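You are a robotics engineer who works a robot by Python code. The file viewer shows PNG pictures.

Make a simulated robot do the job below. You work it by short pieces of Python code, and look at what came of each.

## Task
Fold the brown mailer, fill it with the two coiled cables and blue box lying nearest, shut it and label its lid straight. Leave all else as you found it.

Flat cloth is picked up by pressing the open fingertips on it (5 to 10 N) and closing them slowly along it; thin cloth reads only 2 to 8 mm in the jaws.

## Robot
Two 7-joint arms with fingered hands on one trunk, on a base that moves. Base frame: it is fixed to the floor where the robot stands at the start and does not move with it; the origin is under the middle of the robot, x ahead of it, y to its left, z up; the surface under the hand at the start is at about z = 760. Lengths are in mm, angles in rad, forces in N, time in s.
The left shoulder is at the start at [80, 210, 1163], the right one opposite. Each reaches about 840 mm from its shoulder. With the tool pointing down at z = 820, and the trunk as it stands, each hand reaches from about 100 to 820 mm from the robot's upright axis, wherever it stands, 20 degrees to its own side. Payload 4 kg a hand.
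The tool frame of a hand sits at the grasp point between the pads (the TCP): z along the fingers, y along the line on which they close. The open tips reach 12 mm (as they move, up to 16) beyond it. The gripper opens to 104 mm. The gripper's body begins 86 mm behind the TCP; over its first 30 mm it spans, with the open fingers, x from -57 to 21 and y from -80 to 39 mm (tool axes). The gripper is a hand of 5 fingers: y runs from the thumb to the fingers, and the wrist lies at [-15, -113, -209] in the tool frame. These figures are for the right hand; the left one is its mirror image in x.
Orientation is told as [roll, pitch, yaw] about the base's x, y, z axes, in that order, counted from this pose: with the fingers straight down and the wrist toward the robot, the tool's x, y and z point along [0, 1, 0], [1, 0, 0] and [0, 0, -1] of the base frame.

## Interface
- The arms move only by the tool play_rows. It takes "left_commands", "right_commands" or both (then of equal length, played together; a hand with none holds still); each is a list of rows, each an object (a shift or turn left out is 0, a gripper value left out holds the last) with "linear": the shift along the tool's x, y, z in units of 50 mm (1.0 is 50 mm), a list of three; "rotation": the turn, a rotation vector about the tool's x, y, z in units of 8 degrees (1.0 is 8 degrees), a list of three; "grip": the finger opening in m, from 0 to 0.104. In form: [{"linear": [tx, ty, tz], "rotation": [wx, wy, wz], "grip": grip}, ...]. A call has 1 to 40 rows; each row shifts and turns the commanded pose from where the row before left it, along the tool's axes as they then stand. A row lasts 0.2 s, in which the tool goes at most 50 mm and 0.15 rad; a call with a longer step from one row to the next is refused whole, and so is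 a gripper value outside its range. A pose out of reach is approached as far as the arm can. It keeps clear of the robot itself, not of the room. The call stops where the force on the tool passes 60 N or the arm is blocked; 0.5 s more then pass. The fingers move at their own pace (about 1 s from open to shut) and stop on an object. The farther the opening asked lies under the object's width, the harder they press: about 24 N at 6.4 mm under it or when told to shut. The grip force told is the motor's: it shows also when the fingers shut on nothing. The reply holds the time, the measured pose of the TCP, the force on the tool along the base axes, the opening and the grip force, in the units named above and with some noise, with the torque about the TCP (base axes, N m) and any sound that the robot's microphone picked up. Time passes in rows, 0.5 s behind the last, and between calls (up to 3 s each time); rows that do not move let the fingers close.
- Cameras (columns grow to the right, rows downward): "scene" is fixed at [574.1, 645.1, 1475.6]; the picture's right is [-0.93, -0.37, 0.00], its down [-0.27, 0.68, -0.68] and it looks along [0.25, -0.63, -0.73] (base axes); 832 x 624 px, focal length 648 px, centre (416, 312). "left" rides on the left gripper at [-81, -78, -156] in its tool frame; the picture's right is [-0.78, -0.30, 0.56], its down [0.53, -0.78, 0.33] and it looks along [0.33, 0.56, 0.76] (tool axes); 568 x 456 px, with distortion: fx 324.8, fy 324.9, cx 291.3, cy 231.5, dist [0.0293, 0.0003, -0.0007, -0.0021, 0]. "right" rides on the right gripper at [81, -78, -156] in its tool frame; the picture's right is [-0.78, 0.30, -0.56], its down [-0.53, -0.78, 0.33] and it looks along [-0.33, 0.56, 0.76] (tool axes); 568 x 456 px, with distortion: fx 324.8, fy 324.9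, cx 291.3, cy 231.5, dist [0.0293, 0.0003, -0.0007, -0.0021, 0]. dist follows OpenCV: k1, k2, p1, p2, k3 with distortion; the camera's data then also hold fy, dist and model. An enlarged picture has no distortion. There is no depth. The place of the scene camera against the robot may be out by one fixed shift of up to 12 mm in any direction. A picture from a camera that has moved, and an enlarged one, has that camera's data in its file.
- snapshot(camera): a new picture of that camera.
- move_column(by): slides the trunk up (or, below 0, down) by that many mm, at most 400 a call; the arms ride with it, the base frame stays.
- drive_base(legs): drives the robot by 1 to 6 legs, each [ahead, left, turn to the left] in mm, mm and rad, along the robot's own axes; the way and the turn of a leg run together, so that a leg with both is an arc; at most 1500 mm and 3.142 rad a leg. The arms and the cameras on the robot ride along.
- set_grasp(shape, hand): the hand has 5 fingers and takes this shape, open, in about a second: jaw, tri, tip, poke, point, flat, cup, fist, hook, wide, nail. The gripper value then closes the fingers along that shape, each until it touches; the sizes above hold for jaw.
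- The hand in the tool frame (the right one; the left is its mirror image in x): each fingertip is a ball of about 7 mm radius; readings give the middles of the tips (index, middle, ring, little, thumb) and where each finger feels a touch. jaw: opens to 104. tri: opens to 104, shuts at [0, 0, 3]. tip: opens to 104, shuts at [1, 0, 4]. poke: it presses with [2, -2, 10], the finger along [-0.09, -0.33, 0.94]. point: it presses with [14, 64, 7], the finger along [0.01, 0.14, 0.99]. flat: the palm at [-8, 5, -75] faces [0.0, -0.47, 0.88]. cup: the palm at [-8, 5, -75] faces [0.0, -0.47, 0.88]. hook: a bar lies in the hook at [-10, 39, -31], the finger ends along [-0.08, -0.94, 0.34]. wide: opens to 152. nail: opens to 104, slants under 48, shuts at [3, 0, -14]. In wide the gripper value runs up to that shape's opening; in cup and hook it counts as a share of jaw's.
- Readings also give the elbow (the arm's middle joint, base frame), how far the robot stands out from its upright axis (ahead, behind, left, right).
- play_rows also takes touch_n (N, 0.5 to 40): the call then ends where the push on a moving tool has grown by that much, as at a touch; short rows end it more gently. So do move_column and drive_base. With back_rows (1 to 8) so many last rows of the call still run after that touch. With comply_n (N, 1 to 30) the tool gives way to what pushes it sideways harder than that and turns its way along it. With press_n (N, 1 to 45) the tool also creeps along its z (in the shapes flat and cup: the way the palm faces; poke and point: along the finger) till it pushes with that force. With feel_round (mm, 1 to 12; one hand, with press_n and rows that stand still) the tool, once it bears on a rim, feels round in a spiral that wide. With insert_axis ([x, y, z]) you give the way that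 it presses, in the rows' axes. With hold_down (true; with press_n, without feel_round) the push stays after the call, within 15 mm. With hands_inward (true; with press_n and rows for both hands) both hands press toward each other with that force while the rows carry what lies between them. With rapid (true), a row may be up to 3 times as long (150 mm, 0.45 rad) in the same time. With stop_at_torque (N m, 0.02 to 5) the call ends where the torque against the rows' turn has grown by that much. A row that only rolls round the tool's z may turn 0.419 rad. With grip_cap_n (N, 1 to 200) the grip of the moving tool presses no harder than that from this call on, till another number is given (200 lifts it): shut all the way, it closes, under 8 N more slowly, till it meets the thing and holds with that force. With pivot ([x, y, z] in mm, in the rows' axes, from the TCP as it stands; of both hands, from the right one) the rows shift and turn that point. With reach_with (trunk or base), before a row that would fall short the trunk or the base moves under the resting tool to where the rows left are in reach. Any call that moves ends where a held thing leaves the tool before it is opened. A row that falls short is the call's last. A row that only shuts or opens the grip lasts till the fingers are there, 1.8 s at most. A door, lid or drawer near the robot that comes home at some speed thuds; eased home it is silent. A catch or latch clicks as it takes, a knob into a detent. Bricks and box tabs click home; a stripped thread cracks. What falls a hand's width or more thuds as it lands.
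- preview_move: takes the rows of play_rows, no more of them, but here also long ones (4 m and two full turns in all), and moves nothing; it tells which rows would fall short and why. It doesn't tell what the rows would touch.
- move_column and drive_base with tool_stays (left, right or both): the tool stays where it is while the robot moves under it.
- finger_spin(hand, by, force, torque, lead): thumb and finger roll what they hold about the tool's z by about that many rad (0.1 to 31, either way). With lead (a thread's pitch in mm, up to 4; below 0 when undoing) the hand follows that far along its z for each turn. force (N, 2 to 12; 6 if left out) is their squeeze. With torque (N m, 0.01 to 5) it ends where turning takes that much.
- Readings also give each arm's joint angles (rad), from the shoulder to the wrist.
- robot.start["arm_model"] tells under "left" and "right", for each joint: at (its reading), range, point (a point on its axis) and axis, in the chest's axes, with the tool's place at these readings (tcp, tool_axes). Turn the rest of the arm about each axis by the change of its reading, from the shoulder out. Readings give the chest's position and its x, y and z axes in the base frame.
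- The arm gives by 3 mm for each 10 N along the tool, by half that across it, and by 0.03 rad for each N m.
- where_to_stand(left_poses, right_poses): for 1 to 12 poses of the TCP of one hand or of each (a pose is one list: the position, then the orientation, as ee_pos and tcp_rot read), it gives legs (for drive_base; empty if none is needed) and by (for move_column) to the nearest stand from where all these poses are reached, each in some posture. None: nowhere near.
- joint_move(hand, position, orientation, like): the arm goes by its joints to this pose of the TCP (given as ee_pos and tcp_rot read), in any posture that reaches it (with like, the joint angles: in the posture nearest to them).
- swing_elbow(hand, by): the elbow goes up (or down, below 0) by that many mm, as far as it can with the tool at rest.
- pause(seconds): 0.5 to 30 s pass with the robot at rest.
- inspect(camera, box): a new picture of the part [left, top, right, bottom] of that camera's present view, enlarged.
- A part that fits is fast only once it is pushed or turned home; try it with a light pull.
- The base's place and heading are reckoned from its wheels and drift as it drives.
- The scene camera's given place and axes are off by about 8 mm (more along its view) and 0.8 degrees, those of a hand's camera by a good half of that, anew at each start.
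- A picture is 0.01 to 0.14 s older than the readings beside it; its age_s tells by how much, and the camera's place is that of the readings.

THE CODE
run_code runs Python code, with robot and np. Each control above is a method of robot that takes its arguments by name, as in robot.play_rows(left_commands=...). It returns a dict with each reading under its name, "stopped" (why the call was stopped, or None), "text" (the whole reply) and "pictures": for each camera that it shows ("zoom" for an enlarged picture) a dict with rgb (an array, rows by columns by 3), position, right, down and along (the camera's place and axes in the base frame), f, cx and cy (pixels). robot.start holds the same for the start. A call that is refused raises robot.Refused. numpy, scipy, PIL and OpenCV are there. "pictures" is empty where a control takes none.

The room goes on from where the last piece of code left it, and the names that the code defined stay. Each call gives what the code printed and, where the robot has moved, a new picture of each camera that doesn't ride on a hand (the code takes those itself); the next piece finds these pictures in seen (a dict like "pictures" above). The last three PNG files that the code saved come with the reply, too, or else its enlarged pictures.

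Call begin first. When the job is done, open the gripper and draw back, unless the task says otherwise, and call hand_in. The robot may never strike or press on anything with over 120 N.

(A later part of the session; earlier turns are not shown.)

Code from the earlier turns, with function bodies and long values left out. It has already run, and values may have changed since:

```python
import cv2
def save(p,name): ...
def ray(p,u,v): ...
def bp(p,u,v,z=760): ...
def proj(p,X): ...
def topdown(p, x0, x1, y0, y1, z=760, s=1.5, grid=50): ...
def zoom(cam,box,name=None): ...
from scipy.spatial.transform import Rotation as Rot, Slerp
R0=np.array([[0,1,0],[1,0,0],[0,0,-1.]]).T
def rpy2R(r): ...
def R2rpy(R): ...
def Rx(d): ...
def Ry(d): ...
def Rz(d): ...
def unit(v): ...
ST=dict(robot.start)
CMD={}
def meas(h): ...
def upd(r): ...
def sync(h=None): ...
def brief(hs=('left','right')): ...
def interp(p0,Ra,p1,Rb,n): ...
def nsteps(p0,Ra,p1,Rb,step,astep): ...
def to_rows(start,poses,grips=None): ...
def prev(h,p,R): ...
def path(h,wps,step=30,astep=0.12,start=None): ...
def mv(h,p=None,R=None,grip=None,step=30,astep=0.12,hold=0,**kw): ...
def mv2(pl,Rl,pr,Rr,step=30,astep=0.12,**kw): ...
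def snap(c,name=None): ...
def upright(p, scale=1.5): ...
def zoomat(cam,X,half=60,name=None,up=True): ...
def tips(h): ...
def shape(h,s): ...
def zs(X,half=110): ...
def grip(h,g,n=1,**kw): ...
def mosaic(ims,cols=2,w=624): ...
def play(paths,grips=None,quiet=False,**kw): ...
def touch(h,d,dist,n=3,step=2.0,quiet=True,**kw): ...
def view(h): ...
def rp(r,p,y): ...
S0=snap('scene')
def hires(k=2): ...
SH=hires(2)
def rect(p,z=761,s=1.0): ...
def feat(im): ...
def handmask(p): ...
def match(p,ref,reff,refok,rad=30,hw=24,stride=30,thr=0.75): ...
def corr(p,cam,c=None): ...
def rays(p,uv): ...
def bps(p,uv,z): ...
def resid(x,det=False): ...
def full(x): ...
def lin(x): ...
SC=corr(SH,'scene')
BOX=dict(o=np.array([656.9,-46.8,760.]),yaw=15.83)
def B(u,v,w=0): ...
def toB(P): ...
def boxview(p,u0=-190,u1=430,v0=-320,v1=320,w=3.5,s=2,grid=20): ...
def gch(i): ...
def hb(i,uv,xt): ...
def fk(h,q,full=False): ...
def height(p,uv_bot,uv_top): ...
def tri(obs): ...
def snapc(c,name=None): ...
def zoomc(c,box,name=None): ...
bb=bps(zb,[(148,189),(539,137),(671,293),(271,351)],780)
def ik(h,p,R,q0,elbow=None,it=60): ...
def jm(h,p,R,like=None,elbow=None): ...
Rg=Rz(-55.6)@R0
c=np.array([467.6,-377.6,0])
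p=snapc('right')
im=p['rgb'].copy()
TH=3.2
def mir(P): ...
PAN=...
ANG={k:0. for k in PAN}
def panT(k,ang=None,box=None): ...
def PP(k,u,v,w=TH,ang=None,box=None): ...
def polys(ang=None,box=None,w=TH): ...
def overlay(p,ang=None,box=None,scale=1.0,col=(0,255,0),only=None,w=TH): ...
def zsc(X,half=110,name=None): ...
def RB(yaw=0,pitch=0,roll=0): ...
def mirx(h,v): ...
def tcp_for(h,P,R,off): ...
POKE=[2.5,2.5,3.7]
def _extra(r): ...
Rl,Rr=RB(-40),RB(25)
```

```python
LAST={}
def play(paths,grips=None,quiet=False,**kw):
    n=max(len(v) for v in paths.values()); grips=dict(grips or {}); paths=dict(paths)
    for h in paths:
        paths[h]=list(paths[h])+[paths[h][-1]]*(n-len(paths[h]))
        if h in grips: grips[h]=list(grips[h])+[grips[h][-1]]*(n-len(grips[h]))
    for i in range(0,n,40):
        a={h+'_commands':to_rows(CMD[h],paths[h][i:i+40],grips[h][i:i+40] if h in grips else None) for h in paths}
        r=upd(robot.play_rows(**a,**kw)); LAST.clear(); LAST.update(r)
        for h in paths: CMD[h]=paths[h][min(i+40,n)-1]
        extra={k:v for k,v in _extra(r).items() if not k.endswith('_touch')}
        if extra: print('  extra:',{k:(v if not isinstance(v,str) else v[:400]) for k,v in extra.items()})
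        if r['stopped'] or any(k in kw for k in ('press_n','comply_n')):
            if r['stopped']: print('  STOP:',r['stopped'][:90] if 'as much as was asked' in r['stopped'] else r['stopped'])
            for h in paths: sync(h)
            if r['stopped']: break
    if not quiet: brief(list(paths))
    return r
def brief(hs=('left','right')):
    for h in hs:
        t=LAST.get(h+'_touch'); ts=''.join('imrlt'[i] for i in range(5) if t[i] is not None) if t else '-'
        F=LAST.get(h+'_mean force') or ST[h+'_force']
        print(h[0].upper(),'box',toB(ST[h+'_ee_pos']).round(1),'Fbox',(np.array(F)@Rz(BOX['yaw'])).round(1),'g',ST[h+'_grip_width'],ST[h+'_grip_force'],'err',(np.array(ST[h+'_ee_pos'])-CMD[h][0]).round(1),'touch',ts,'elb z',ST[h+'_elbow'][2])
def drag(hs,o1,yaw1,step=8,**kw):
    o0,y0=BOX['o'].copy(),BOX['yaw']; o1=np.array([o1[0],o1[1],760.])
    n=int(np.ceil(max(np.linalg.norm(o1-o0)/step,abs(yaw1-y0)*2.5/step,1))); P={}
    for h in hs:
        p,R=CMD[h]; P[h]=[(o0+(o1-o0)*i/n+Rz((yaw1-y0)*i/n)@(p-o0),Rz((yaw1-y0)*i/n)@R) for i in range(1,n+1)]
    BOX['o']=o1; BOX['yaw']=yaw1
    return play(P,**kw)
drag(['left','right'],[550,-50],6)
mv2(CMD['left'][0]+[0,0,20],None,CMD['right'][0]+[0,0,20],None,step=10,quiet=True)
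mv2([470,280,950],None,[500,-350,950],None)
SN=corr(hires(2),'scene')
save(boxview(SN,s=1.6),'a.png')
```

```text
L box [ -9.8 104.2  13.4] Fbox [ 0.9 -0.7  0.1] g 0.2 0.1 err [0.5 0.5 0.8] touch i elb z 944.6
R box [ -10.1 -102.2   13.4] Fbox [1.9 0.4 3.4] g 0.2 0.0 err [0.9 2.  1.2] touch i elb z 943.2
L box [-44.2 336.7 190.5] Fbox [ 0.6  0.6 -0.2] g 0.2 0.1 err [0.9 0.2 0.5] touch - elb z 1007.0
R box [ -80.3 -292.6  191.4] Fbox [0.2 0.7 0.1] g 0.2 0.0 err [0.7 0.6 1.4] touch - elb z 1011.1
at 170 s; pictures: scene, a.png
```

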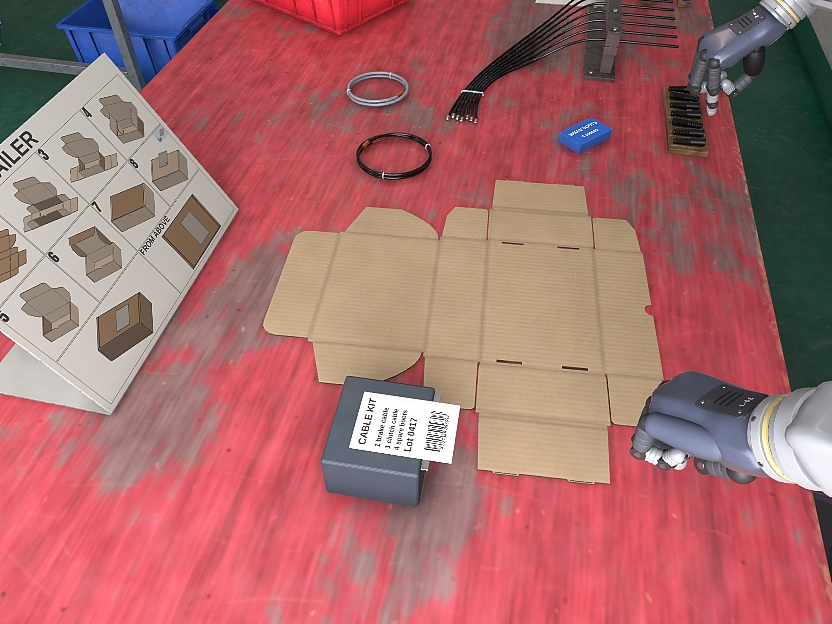

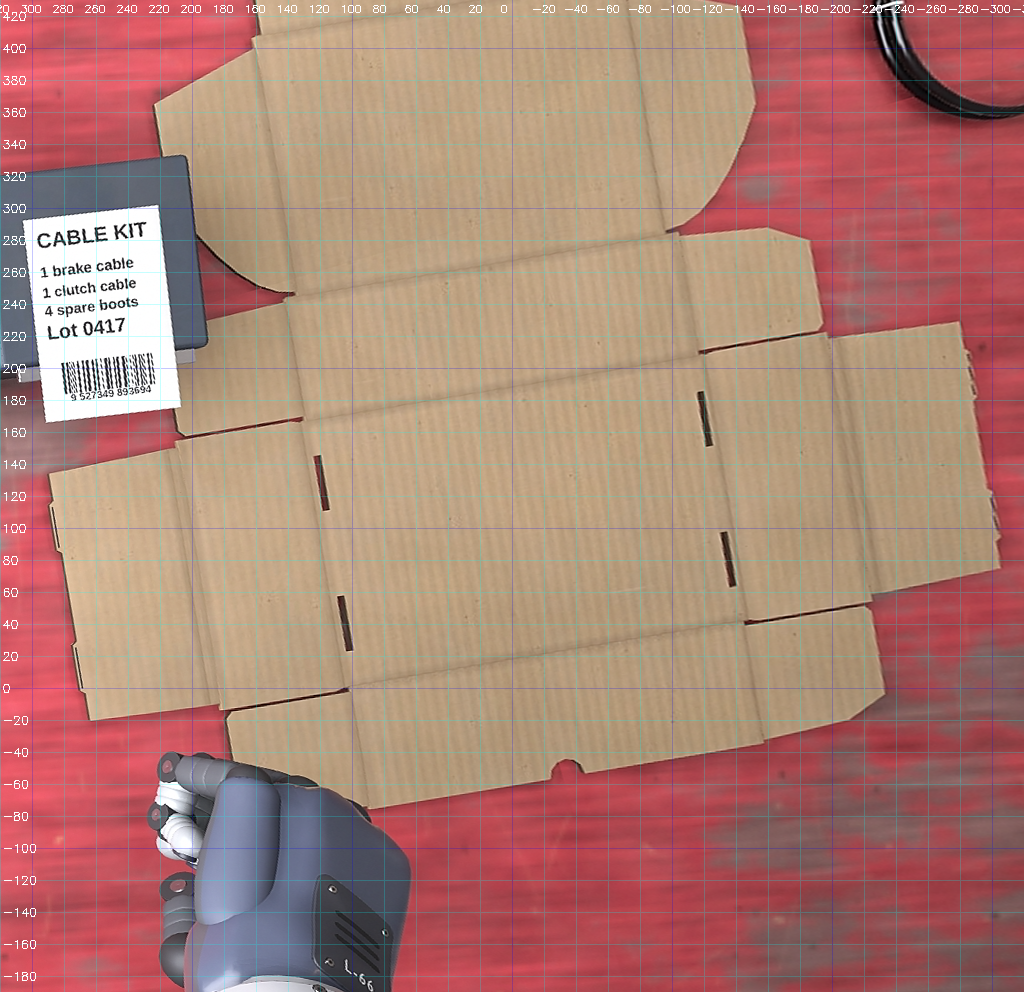

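```python
BOX=dict(o=np.array([656.9,-46.8,760.]),yaw=15.83)
TEMPL=boxview(SC,-100,100,-140,140,s=2,grid=0)
def slots_fit(p,which=None,rad=14,verbose=True):
    # match the four slots against the template, then fit x,y,yaw
    for it in range(2):
        im=boxview(p,-100-rad,100+rad,-140-rad,140+rad,s=2,grid=0); A=[];Bq=[]
        g=lambda i:cv2.GaussianBlur(i[...,1].astype(np.float32),(0,0),1)
        for k,(u,v) in enumerate([(44.4,121.2),(-44.4,121.2),(44.4,-121.2),(-44.4,-121.2)]):
            if which is not None and k not in which: continue
            r0,c0=int((100-u)*2),int((140-v)*2); t=g(TEMPL)[r0-48:r0+48,c0-12:c0+12]
            sr=g(im)[r0-48:r0+48+4*rad,c0-12:c0+12+4*rad]; c=cv2.matchTemplate(sr,t,cv2.TM_CCOEFF_NORMED); _,mx,_,(a,b)=cv2.minMaxLoc(c)
            if mx>0.75: A.append((u,v)); Bq.append((u-(b-2*rad)/2,v-(a-2*rad)/2))
        if len(A)<2: print('slots not found',len(A)); return False
        A=np.array(A);Bq=np.array(Bq); a=A-A.mean(0); b=Bq-Bq.mean(0)
        th=np.degrees(np.arctan2((a[:,0]*b[:,1]-a[:,1]*b[:,0]).sum(),(a*b).sum())); t=Bq.mean(0)-Rz(th)[:2,:2]@A.mean(0)
        BOX['o']=B(t[0],t[1],0); BOX['yaw']+=th
        if it==0: d=(t.round(1),round(th,2))
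    if verbose: print('BOX',BOX['o'][:2],round(BOX['yaw'],2),'n',len(A),'moved',d)
    return True
slots_fit(SN)
def hold(h,u,v,yaw,F=8,pitch=0,roll=0,via=True):
    R=RB(yaw,pitch,roll)
    if via: mv(h,tcp_for(h,B(u,v,130),R,POKE),R,quiet=True)
    mv(h,tcp_for(h,B(u,v,17),R,POKE),R,quiet=True,hold=1)
    touch(h,[0,0,-1],12,n=2,step=1.5)
    play({h:[CMD[h]]*4},press_n=F,hold_down=True)
hold('left',-20,80,-55)
shape('right','nail'); grip('right',46,grip_cap_n=200); print(ST['right_fingertips'])
TH_N=np.array(ST['right_fingertips'][4]); R=RB(10,-6)
mv('right',tcp_for('right',B(-176,-60,60),R,TH_N),R)
mv('right',tcp_for('right',B(-176,-60,18),R,TH_N),R,hold=1)
touch('right',[0,0,-1],14,n=2,step=1,quiet=False); print(LAST.get('right_touch'),toB(tips('right')))
save(mosaic([zsc(B(-160,-60,20),70),snapc('right')]),'a.png')
```

```text
BOX [654.79 -47.14] 15.53 n 4 moved (array([-2.1,  0.2]), np.float64(-0.3))
  STOP: stopped in row 8 (left hand): the force on the tool changed by as much as was asked; the c
  extra: {'left_still pressing with': 8}
L box [-17.8  82.6  13.2] Fbox [-0.  -0.9  6.6] g 0.2 0.1 err [0. 0. 0.] touch i elb z 990.3
  extra: {'left_still pressing with': 8}
R box [-229.4 -250.2  189. ] Fbox [-0.1 -0.  -0.3] g 46.1 0.1 err [ 0.7  0.4 -1. ] touch - elb z 1012.6
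[[0.9, 30.0, -14.8], [-10.0, -3.3, -46.8], [-24.9, -7.2, -54.9], [-37.2, -7.4, -61.8], [1.5, -31.7, -15.4]]
  extra: {'left_still pressing with': 8}
R box [-142.5  -54.5   47.3] Fbox [ 0.3  0.  -0.2] g 46.1 0.0 err [ 0.3  1.3 -0.7] touch - elb z 920.9
  extra: {'left_still pressing with': 8}
R box [-142.8  -55.1    5.6] Fbox [ 0.3 -0.3 -0.8] g 46.1 0.0 err [ 0.2  0.6 -0.4] touch - elb z 911.6
  extra: {'left_still pressing with': 8}
  STOP: stopped in row 12 (right hand): the force on the tool changed by as much as was asked; the
R box [-144.5  -55.6   -3.9] Fbox [-0.2 -0.1  0.4] g 46.2 0.1 err [0. 0. 0.] touch t elb z 911.2
[None, None, None, None, [-3.0, -33.7, -7.1]] [[-116.74  -49.61   13.87]
 [-150.64  -66.65   42.37]
 [-152.63  -82.12   50.1 ]
 [-151.34  -94.35   57.01]
 [-177.31  -59.95    8.18]]
at 188 s; pictures: scene, a.png
```

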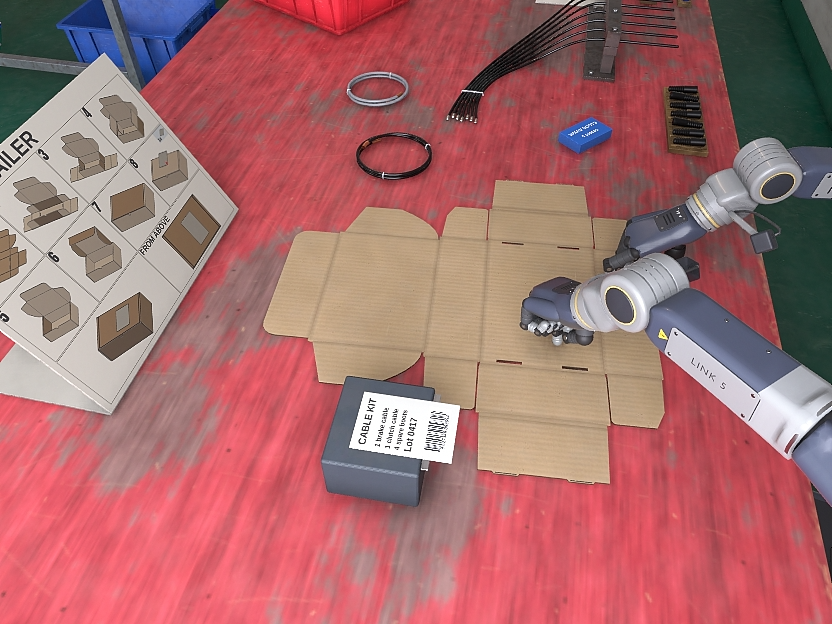

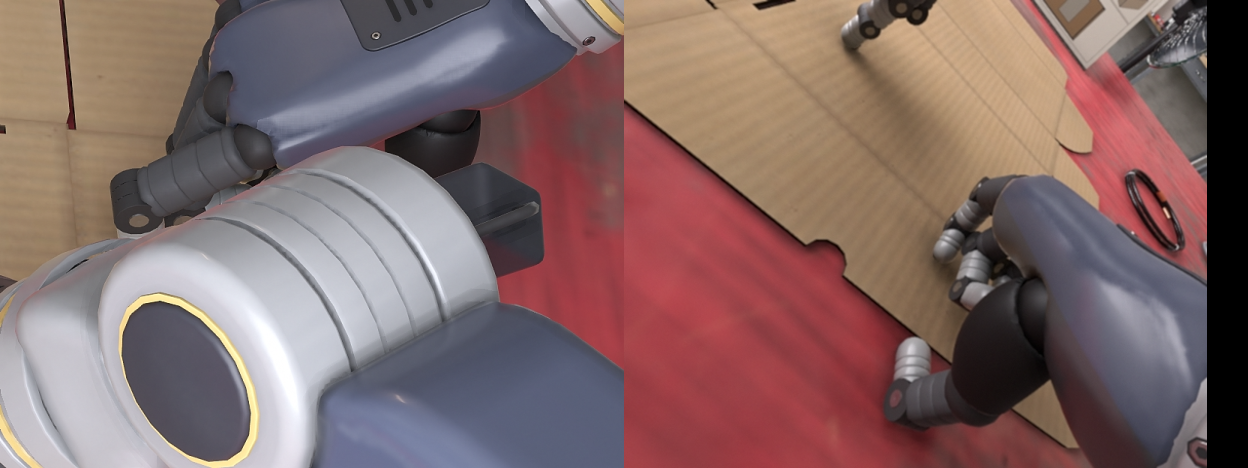

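```python
def zh(h,X,half=60,cam=None):
    cam=cam or h; p=snapc(cam); u,v=proj(p,X); H,W=p['rgb'].shape[:2]; hh=half*H/W
    u=min(max(u,half),W-half); v=min(max(v,hh),H-hh)
    return zoomc(cam,[u-half,v-hh,u+half,v+hh])
def dirB(u,v,w=0): return Rz(BOX['yaw'])@np.array([u,v,w],float)
ims=[zh('right',tips('right')[4],55)]
mv('right',CMD['right'][0]-[0,0,1.5],hold=2)
for k in range(5):
    mv('right',CMD['right'][0]+dirB(3,0,0),step=1.5,hold=3); print(toB(tips('right')[4]),LAST.get('right_touch'))
    ims.append(zh('right',tips('right')[4],55))
save(mosaic(ims,3,520),'a.png')
```

```text
extra: {'left_still pressing with': 8}
R box [-143.2  -54.8   -4.3] Fbox [ 0.9 -0.1  2.6] g 45.8 0.0 err [1.  1.1 1.1] touch t elb z 909.0
  extra: {'left_still pressing with': 8}
R box [-139.6  -54.4   -4.1] Fbox [-0.9  0.7  4. ] g 46.6 0.0 err [1.4 1.7 1.3] touch t elb z 910.2
[-171.07  -59.54    8.01] [None, None, None, None, [-1.7, -31.5, -7.4]]
  extra: {'left_still pressing with': 8}
R box [-137.5  -54.3   -3.5] Fbox [-2.   0.2  5.4] g 44.5 0.1 err [0.6 1.5 1.9] touch t elb z 910.6
[-168.89  -59.49    8.61] [None, None, None, None, [-1.8, -31.4, -6.9]]
  extra: {'left_still pressing with': 8}
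R box [-134.2  -56.2   -4.2] Fbox [-3.5 -0.6  5.6] g 46.3 0.1 err [ 1.3 -0.2  1.2] touch t elb z 912.5
[-165.67  -61.32    7.91] [None, None, None, None, [-2.0, -30.2, -7.0]]
  extra: {'left_still pressing with': 8}
R box [-131.5  -55.2   -3.6] Fbox [-5.4 -0.7  6.6] g 45.9 0.0 err [0.8 0.7 1.8] touch t elb z 913.5
[-161.97  -59.08    7.47] [None, None, None, None, [-2.1, -30.9, -7.5]]
  extra: {'left_still pressing with': 8}
R box [-128.4  -56.2   -4. ] Fbox [-4.2 -0.3  6.7] g 45.9 0.0 err [ 1.1 -0.3  1.4] touch t elb z 913.3
[-160.6   -60.63    7.21] [None, None, None, None, [-1.9, -31.2, -7.3]]
at 195 s; pictures: scene, a.png
```

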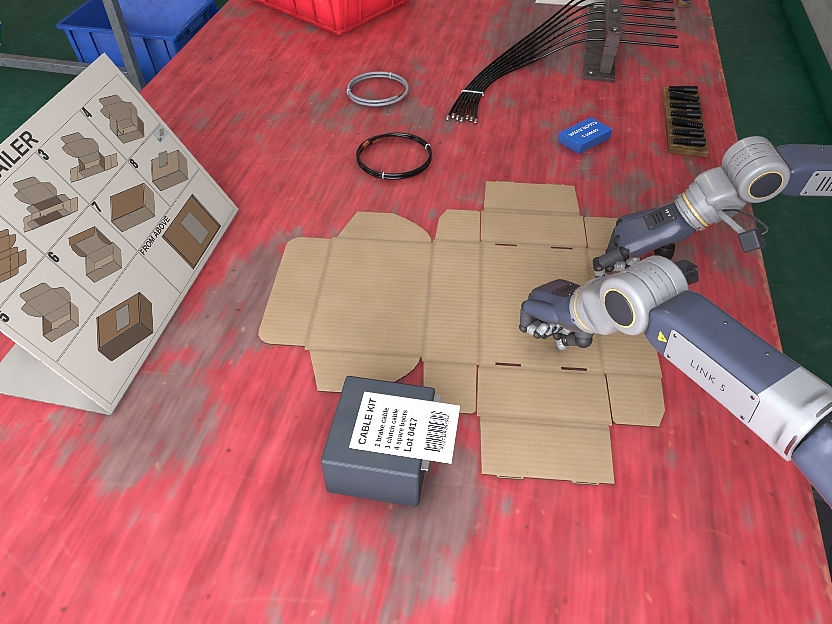

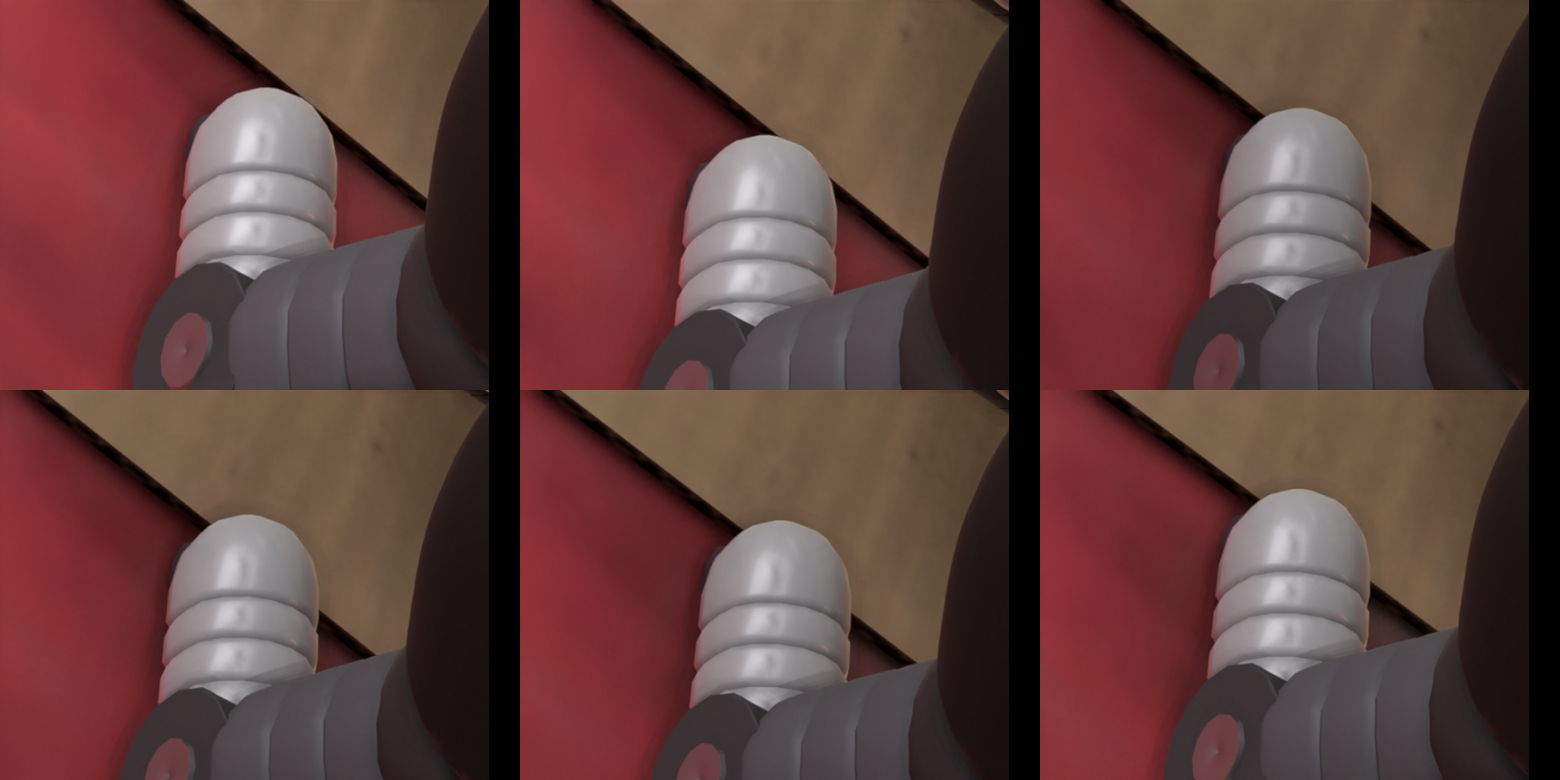

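```python
mv('right',CMD['right'][0]+dirB(-4,0,3),quiet=True); mv('right',CMD['right'][0]+dirB(0,0,60),quiet=True)
mv('right',B(-150,-260,140),quiet=True)
def scan(**kw):
    global SN
    SN=corr(hires(2),'scene'); return slots_fit(SN,**kw)
scan()
p0=CMD['left'][0].copy()
for k in range(4):
    P=path('left',[(CMD['left'][0]+dirB(-5,0,0),None)],step=1.25)
    r=play({'left':P},press_n=12); print(ST['left_force'],ST['left_ft_torque'],LAST.get('left_touch'))
scan()
save(overlay(SN),'a.png')
```

```text
extra: {'left_still pressing with': 8}
  extra: {'left_still pressing with': 8}
  extra: {'left_still pressing with': 8}
BOX [659.83 -42.88] 17.88 n 4 moved (array([6. , 2.7]), np.float64(2.35))
L box [-22.8  83.5  10.8] Fbox [ 4.8  0.  11.9] g 0.2 0.1 err [0. 0. 0.] touch i elb z 983.9
[4.6, 1.5, 11.9] [-0.01, 0.06, 0.0] [[-6.9, -5.6, 8.1], None, None, None, None]
L box [-28.4  83.7  10.9] Fbox [ 4.5  0.1 11.6] g 0.2 0.1 err [0. 0. 0.] touch i elb z 983.3
[4.2, 1.5, 11.6] [0.01, 0.04, -0.03] [[-7.3, -7.6, 8.2], None, None, None, None]
L box [-33.7  85.8  11.4] Fbox [ 5.9 -0.3 13.2] g 0.2 0.1 err [0. 0. 0.] touch i elb z 981.1
[5.7, 1.5, 13.2] [-0.03, 0.06, 0.0] [[-5.1, -4.5, 7.3], None, None, None, None]
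L box [-37.3  83.9  11.5] Fbox [ 5.6 -0.8 12.4] g 0.2 0.1 err [0. 0. 0.] touch i elb z 977.4
[5.6, 1.0, 12.4] [-0.02, 0.09, -0.02] [[-7.9, -5.7, 7.7], None, None, None, None]
BOX [657.14 -43.49] 18.13 n 4 moved (array([-2.8,  0.2]), np.float64(0.25))
at 205 s; pictures: scene, a.png
```

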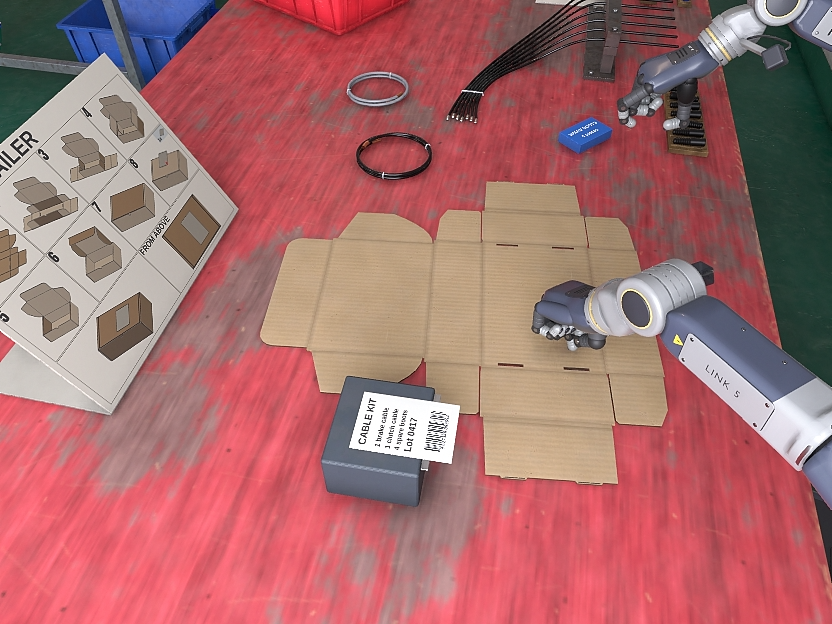

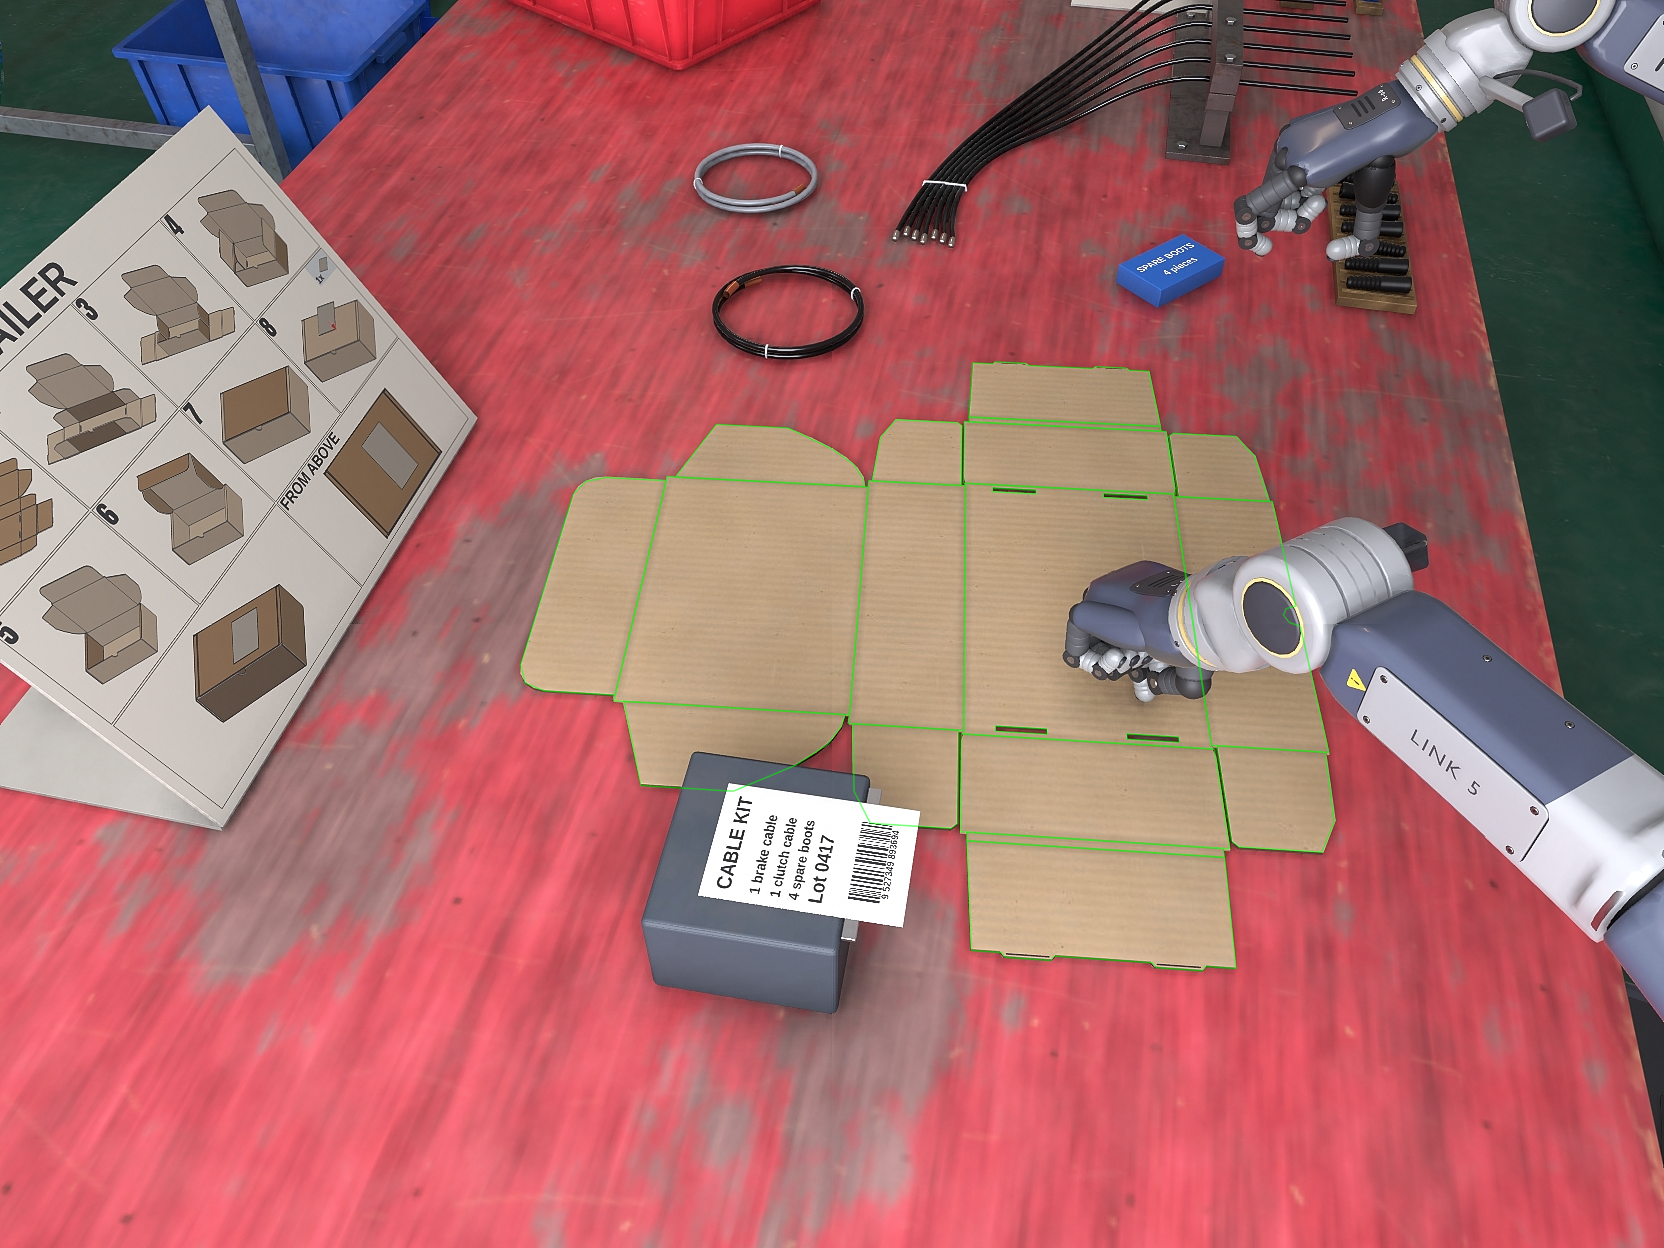

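```python
_play2=play
def _extra(r):
    return {k:v for k,v in r.items() if k not in robot.start and v is not None and 'joints allow' not in k and 'mean force' not in k and not k.startswith('stopped in') and 'still pressing' not in k}
mv('left',CMD['left'][0]+[0,0,50],quiet=True)
shape('left','point'); shape('right','point')
PT=np.array([12.9,60.4,1.6]); print(ST['left_fingertips'][0],ST['right_fingertips'][0])
Rl,Rr=RB(-40,-10),RB(20,-10)
mv2(tcp_for('left',B(-10,90,70),Rl,PT),Rl,tcp_for('right',B(-10,-90,110),Rr,PT),Rr)
mv2(tcp_for('left',B(-10,90,18),Rl,PT),Rl,tcp_for('right',B(-10,-90,18),Rr,PT),Rr)
for h in ['left','right']:
    touch(h,[0,0,-1],15,n=2,step=1.5)
    mv(h,CMD[h][0]-[0,0,3],hold=3); print(ST[h+'_fingertips'][0],LAST.get(h+'_touch'))
o=BOX['o']+dirB(-25,0,0)
drag(['left','right'],o,BOX['yaw']-2,step=5); print(ST['left_force'],ST['right_force'])
scan(rad=30)
save(mosaic([snapc('left'),snapc('right')]),'a.png')
```

```text
[-13.8, 63.0, -0.4] [13.9, 66.9, -2.4]
L box [-51.9 139.3  51.9] Fbox [ 0.3 -0.2 -0.2] g 0.2 0.0 err [-4.5 -0.4 -9.2] touch - elb z 934.9
R box [ -59.4 -123.   100.1] Fbox [0.5 0.2 0.2] g 95.9 0.0 err [ 2.4  0.3 -1. ] touch - elb z 982.5
L box [-52.7 140.3   1.5] Fbox [-0.8 -0.4 -0.1] g 0.2 0.0 err [-5.6  0.3 -7.6] touch - elb z 922.8
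R box [ -59.6 -121.8    6.9] Fbox [0.  1.  0.2] g 95.9 0.1 err [ 1.8  1.4 -2.2] touch - elb z 953.7
  STOP: stopped in row 5 (left hand): the force on the tool changed by as much as was asked; the c
L box [-53.4 139.8  -3.5] Fbox [-1.   0.1  3.5] g 0.2 0.1 err [ 1.3 -1.4  0.6] touch i elb z 919.0
[-13.9, 64.1, -0.2] [[-13.5, 62.7, 5.1], None, None, None, None]
  STOP: stopped in row 10 (right hand): the force on the tool changed by as much as was asked; the
R box [ -59.5 -122.6   -5.2] Fbox [-1.3 -0.7  4.1] g 0.0 0.1 err [-0.4 -1.2  1.1] touch i elb z 949.4
[14.8, 62.6, -1.4] [[13.8, 62.8, 3.9], None, None, None, None]
L box [-52.9 140.5  -2.5] Fbox [0.  0.  1.5] g 0.0 0.1 err [ 1.5 -0.7  1.6] touch i elb z 915.0
R box [ -58.5 -121.5   -4.3] Fbox [1.1 0.1 3.8] g 0.0 0.0 err [0.2 0.2 2. ] touch i elb z 937.6
[0.0, 0.0, 1.5] [1.0, 0.4, 3.8]
BOX [647.42 -46.69] 17.43 n 2 moved (array([14.8,  0.5]), np.float64(1.3))
at 220 s; pictures: scene, a.png
```

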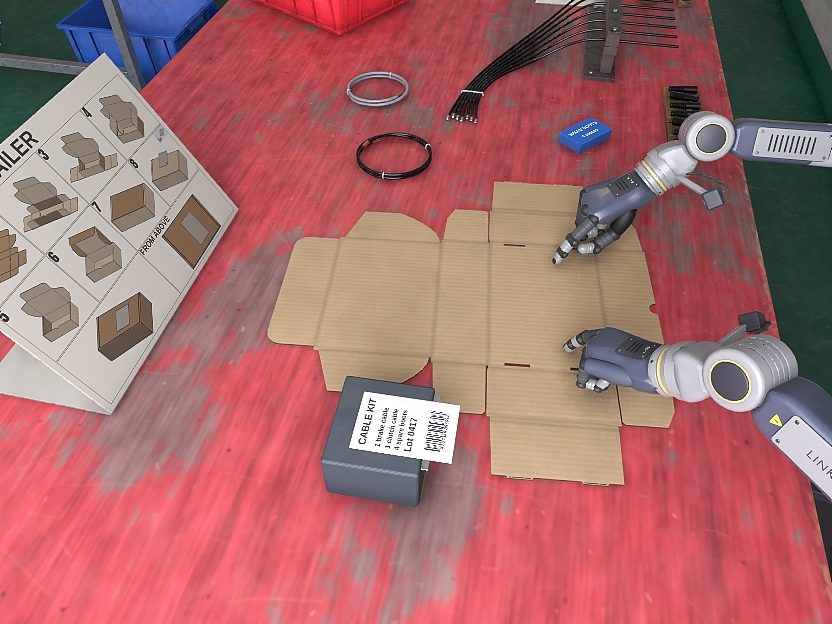

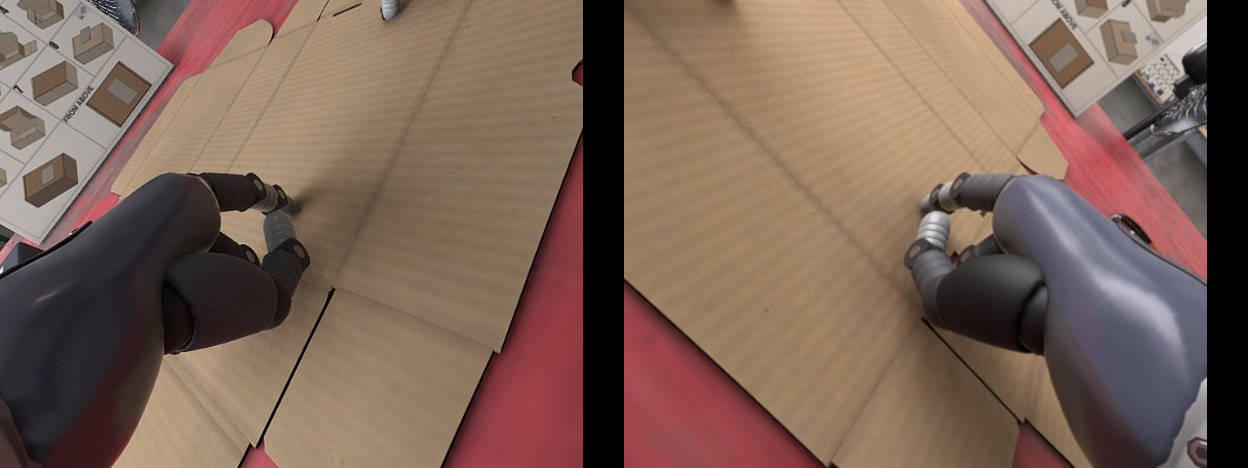

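```python
def vax(h): return [float(a) for a in CMD[h][1].T@np.array([0,0,-1.])]
sync()
try:
    play({'left':[CMD['left']]*4,'right':[CMD['right']]*4},press_n=6)
except robot.Refused as e: print(e)
print(ST['left_force'],ST['right_force'])
for k in range(2):
    o=BOX['o']+dirB(-20,0,0)
    drag(['left','right'],o,BOX['yaw']-2,step=4,press_n=6); print(ST['left_force'],ST['right_force'],ST['left_fingertips'][0],ST['right_fingertips'][0])
    scan(rad=30)
```

```text
L box [-63.3 140.1  -4.5] Fbox [0.3 0.9 3.6] g 96.0 0.2 err [0. 0. 0.] touch i elb z 913.6
R box [ -75.2 -119.9   -3. ] Fbox [ 1.  -0.4  5.1] g 95.9 0.1 err [0. 0. 0.] touch i elb z 933.9
[-0.8, 0.6, 4.2] [0.7, 0.5, 5.4]
L box [-61.6 140.7  -5.3] Fbox [2.3 0.3 6.2] g 0.0 0.1 err [0. 0. 0.] touch i elb z 908.5
R box [ -74.2 -120.5   -6.8] Fbox [ 2.2 -1.   9.5] g 0.0 0.0 err [0. 0. 0.] touch i elb z 920.7
[2.1, 0.9, 6.2] [2.4, -0.4, 9.5] [-13.9, 65.9, -1.1] [14.1, 64.9, -1.7]
BOX [641.93 -49.22] 17.08 n 2 moved (array([13.8, -0.4]), np.float64(1.77))
L box [-71.2 140.9  -4.6] Fbox [ 2.4 -0.1  8.5] g 96.2 0.0 err [0. 0. 0.] touch i elb z 906.0
R box [ -90.  -117.2   -5.8] Fbox [4.5 0.2 9.8] g 96.2 0.1 err [0. 0. 0.] touch i elb z 907.6
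[2.3, 0.5, 8.5] [4.3, 1.4, 9.8] [-13.7, 61.4, 0.4] [14.0, 62.9, -0.3]
BOX [636.04 -50.37] 17.13 n 4 moved (array([14.3,  1.2]), np.float64(2.07))
at 225 s; pictures: scene, 261_zoom.png, 262_zoom.png, 263_zoom.png
```

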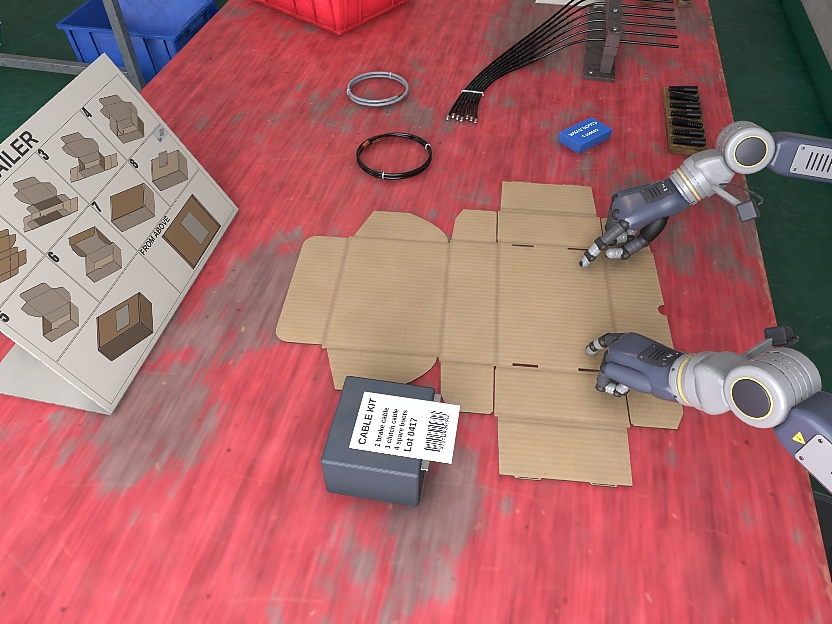

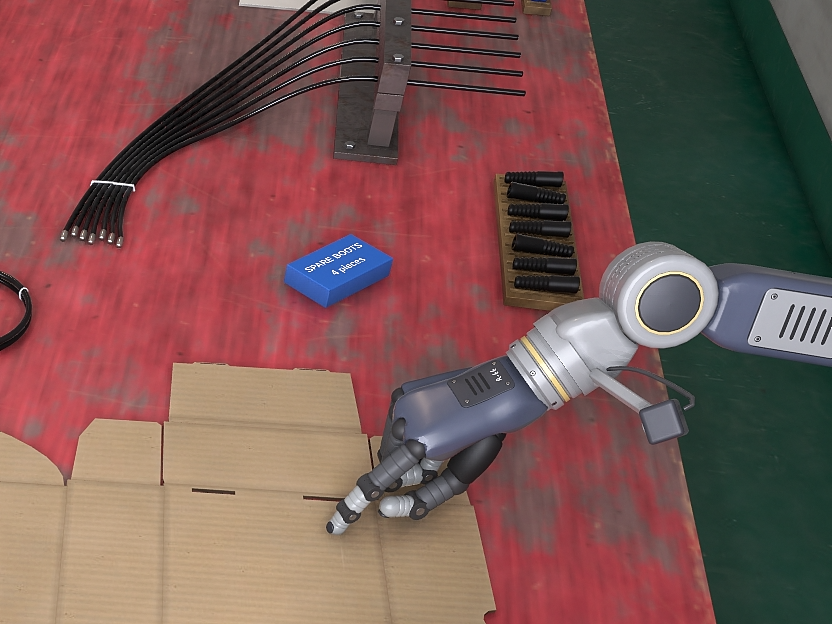

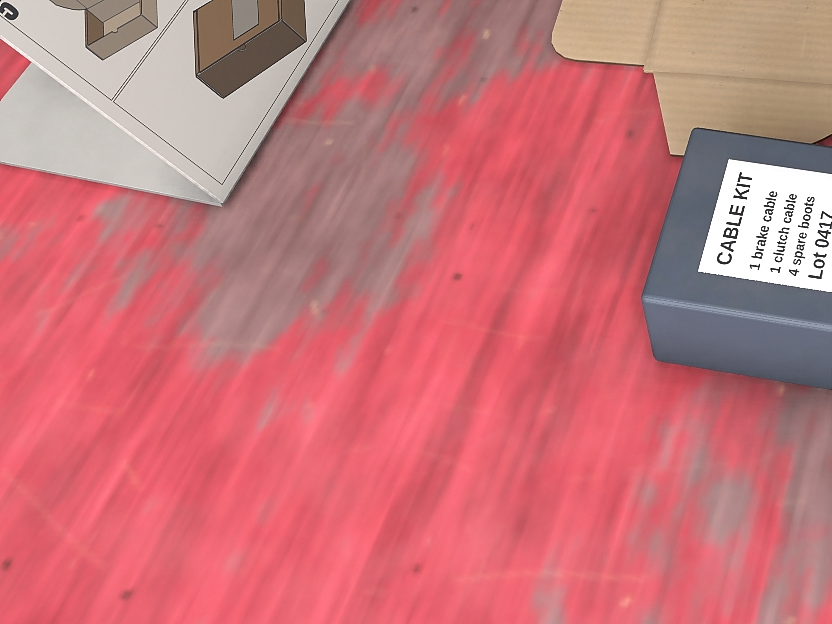

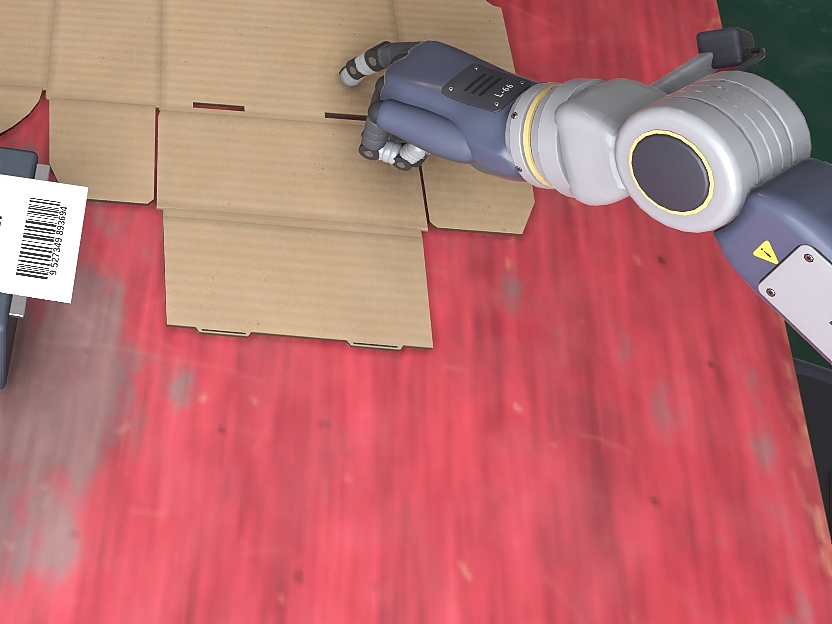

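```python
mv2(CMD['left'][0]+[0,0,70],None,CMD['right'][0]+[0,0,70],None,quiet=True)
def free(*hs):
    upd(robot.pause(seconds=0.5))
    for h in hs or ('left','right'):
        if np.linalg.norm(meas(h)[0]-CMD[h][0])>2.5: sync(h)
free()
# table edge from the calibration picture
im=SH['rgb'].astype(int); pts=[]
for v in range(10,720,20):
    row=im[v,1380:1664]; red=(row[:,0]-row[:,1])>8; u=1380+np.max(np.nonzero(red)[0]); pts.append((u+.5,v))
E=bps(SC,pts,760); k=np.polyfit(E[:,1],E[:,0],1); print(k,np.degrees(np.arctan(-k[0])),np.abs(np.polyval(k,E[:,1])-E[:,0]).round(1))
TE=k; TYAW=np.degrees(np.arctan(-k[0])); TN=Rz(TYAW)@[1,0,0]; TD=k[1]*TN[0]; print(TD)
z=zoomc('scene',[700,0,832,200],'a.png')
W=bps(SC,[(1548,20),(1600,130),(1660,255)],0); print(W,W@TN)
print(ST['stands out'])
```

```text
[ -0.18 301.85] 10.340826881717154 [0.2 0.1 0.4 0.5 0.2 0.1 0.3 0.6 0.2 0.  0.3 0.5 0.2 0.  0.2 0.5 0.2 0.  0.2 0.4 0.2 0.  0.2 0.4 0.6 0.  0.1 0.4 0.2 0.1 0.1 0.4 0.2 0.1 0.1 0.3]
296.949896397411
[[  147.13 -3293.33     0.  ]
 [   12.55 -2706.29     0.  ]
 [ -108.51 -2186.49     0.  ]] [-446.43 -473.44 -499.22]
[622.0, 270.0, 421.0, 428.0]
at 227 s; pictures: scene, a.png
```

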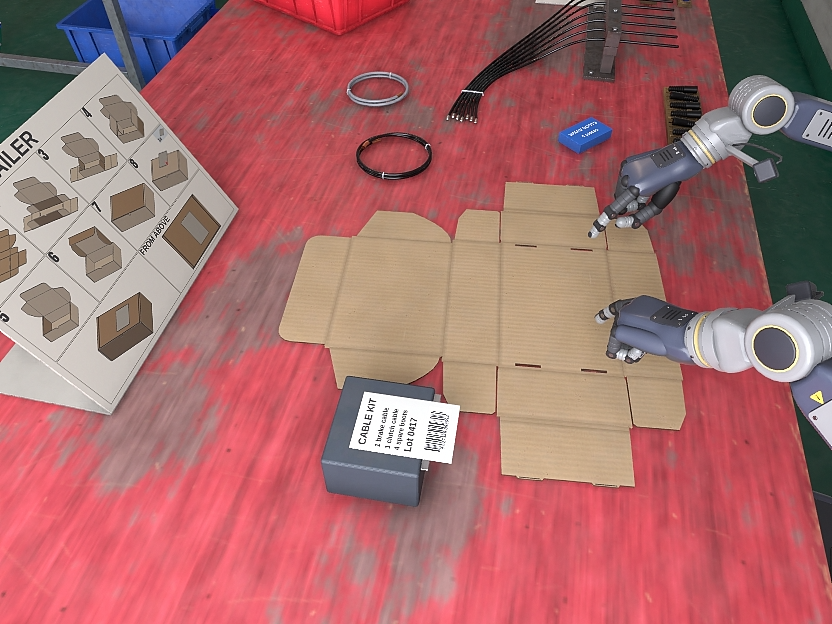

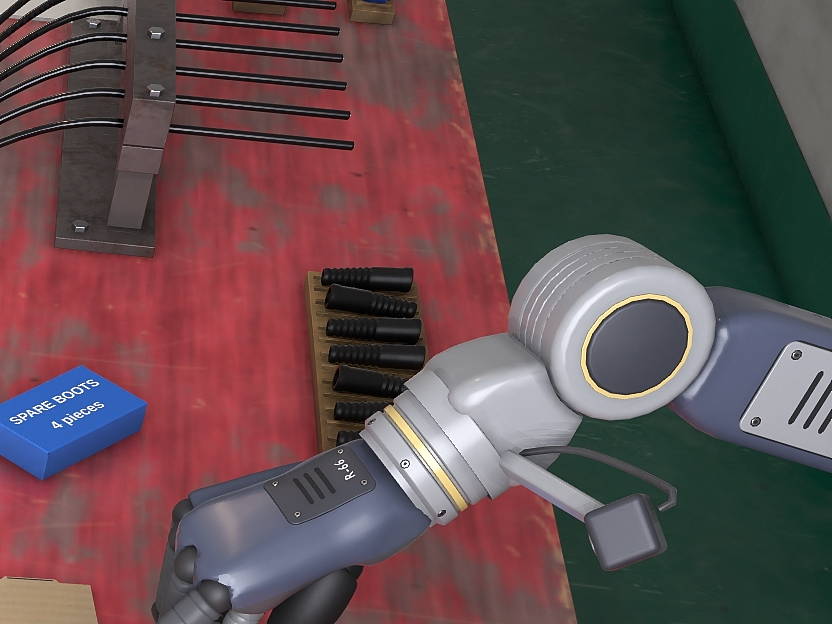

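```python
W=bps(z,[(672,0),(790,290)],0); print('wall',W@TN)
scan()
PT=np.array([13.9,63,-0.5])
Rl,Rr=RB(-15,0),RB(0,0)
mv2(tcp_for('left',B(70,240,70),Rl,PT),Rl,tcp_for('right',B(94,-245,70),Rr,PT),Rr,quiet=True)
mv2(tcp_for('left',B(92,240,25),Rl,PT),Rl,tcp_for('right',B(94,-245,25),Rr,PT),Rr); free()
for h in ['left','right']:
    touch(h,[0,0,-1],25,n=2,step=1.5)
    mv(h,CMD[h][0]-[0,0,1.5],hold=3); print(toB(tips(h)[0]))
save(mosaic([snapc('left'),snapc('right')]),'a.png')
```

```text
wall [-501.27 -507.81]
BOX [631.67 -51.46] 16.67 n 4 moved (array([-4.5,  0.2]), np.float64(-0.45))
L box [ 33.8 270.4  26. ] Fbox [-0.4 -0.7  0.9] g 0.0 0.2 err [-1.1  0.4  1.5] touch - elb z 940.9
R box [  32.4 -259.3   24.9] Fbox [ 1.2  0.3 -0.3] g 0.0 0.0 err [ 1.4 -0.   0.4] touch - elb z 1037.8
  STOP: stopped in row 16 (left hand): the force on the tool changed by as much as was asked; the 
L box [ 34.2 270.8   4.9] Fbox [ 0.2 -0.2  2.2] g 0.0 0.1 err [-0.4  1.   0.3] touch i elb z 934.3
[ 91.08 241.37   5.22]
  STOP: stopped in row 15 (right hand): the force on the tool changed by as much as was asked; the
R box [  32.7 -260.1    3.9] Fbox [0.2 0.2 2.1] g 95.9 0.2 err [ 1.  -0.7  0.5] touch i elb z 1042.1
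[  94.62 -246.15    5.4 ]
at 241 s; pictures: scene, a.png
```

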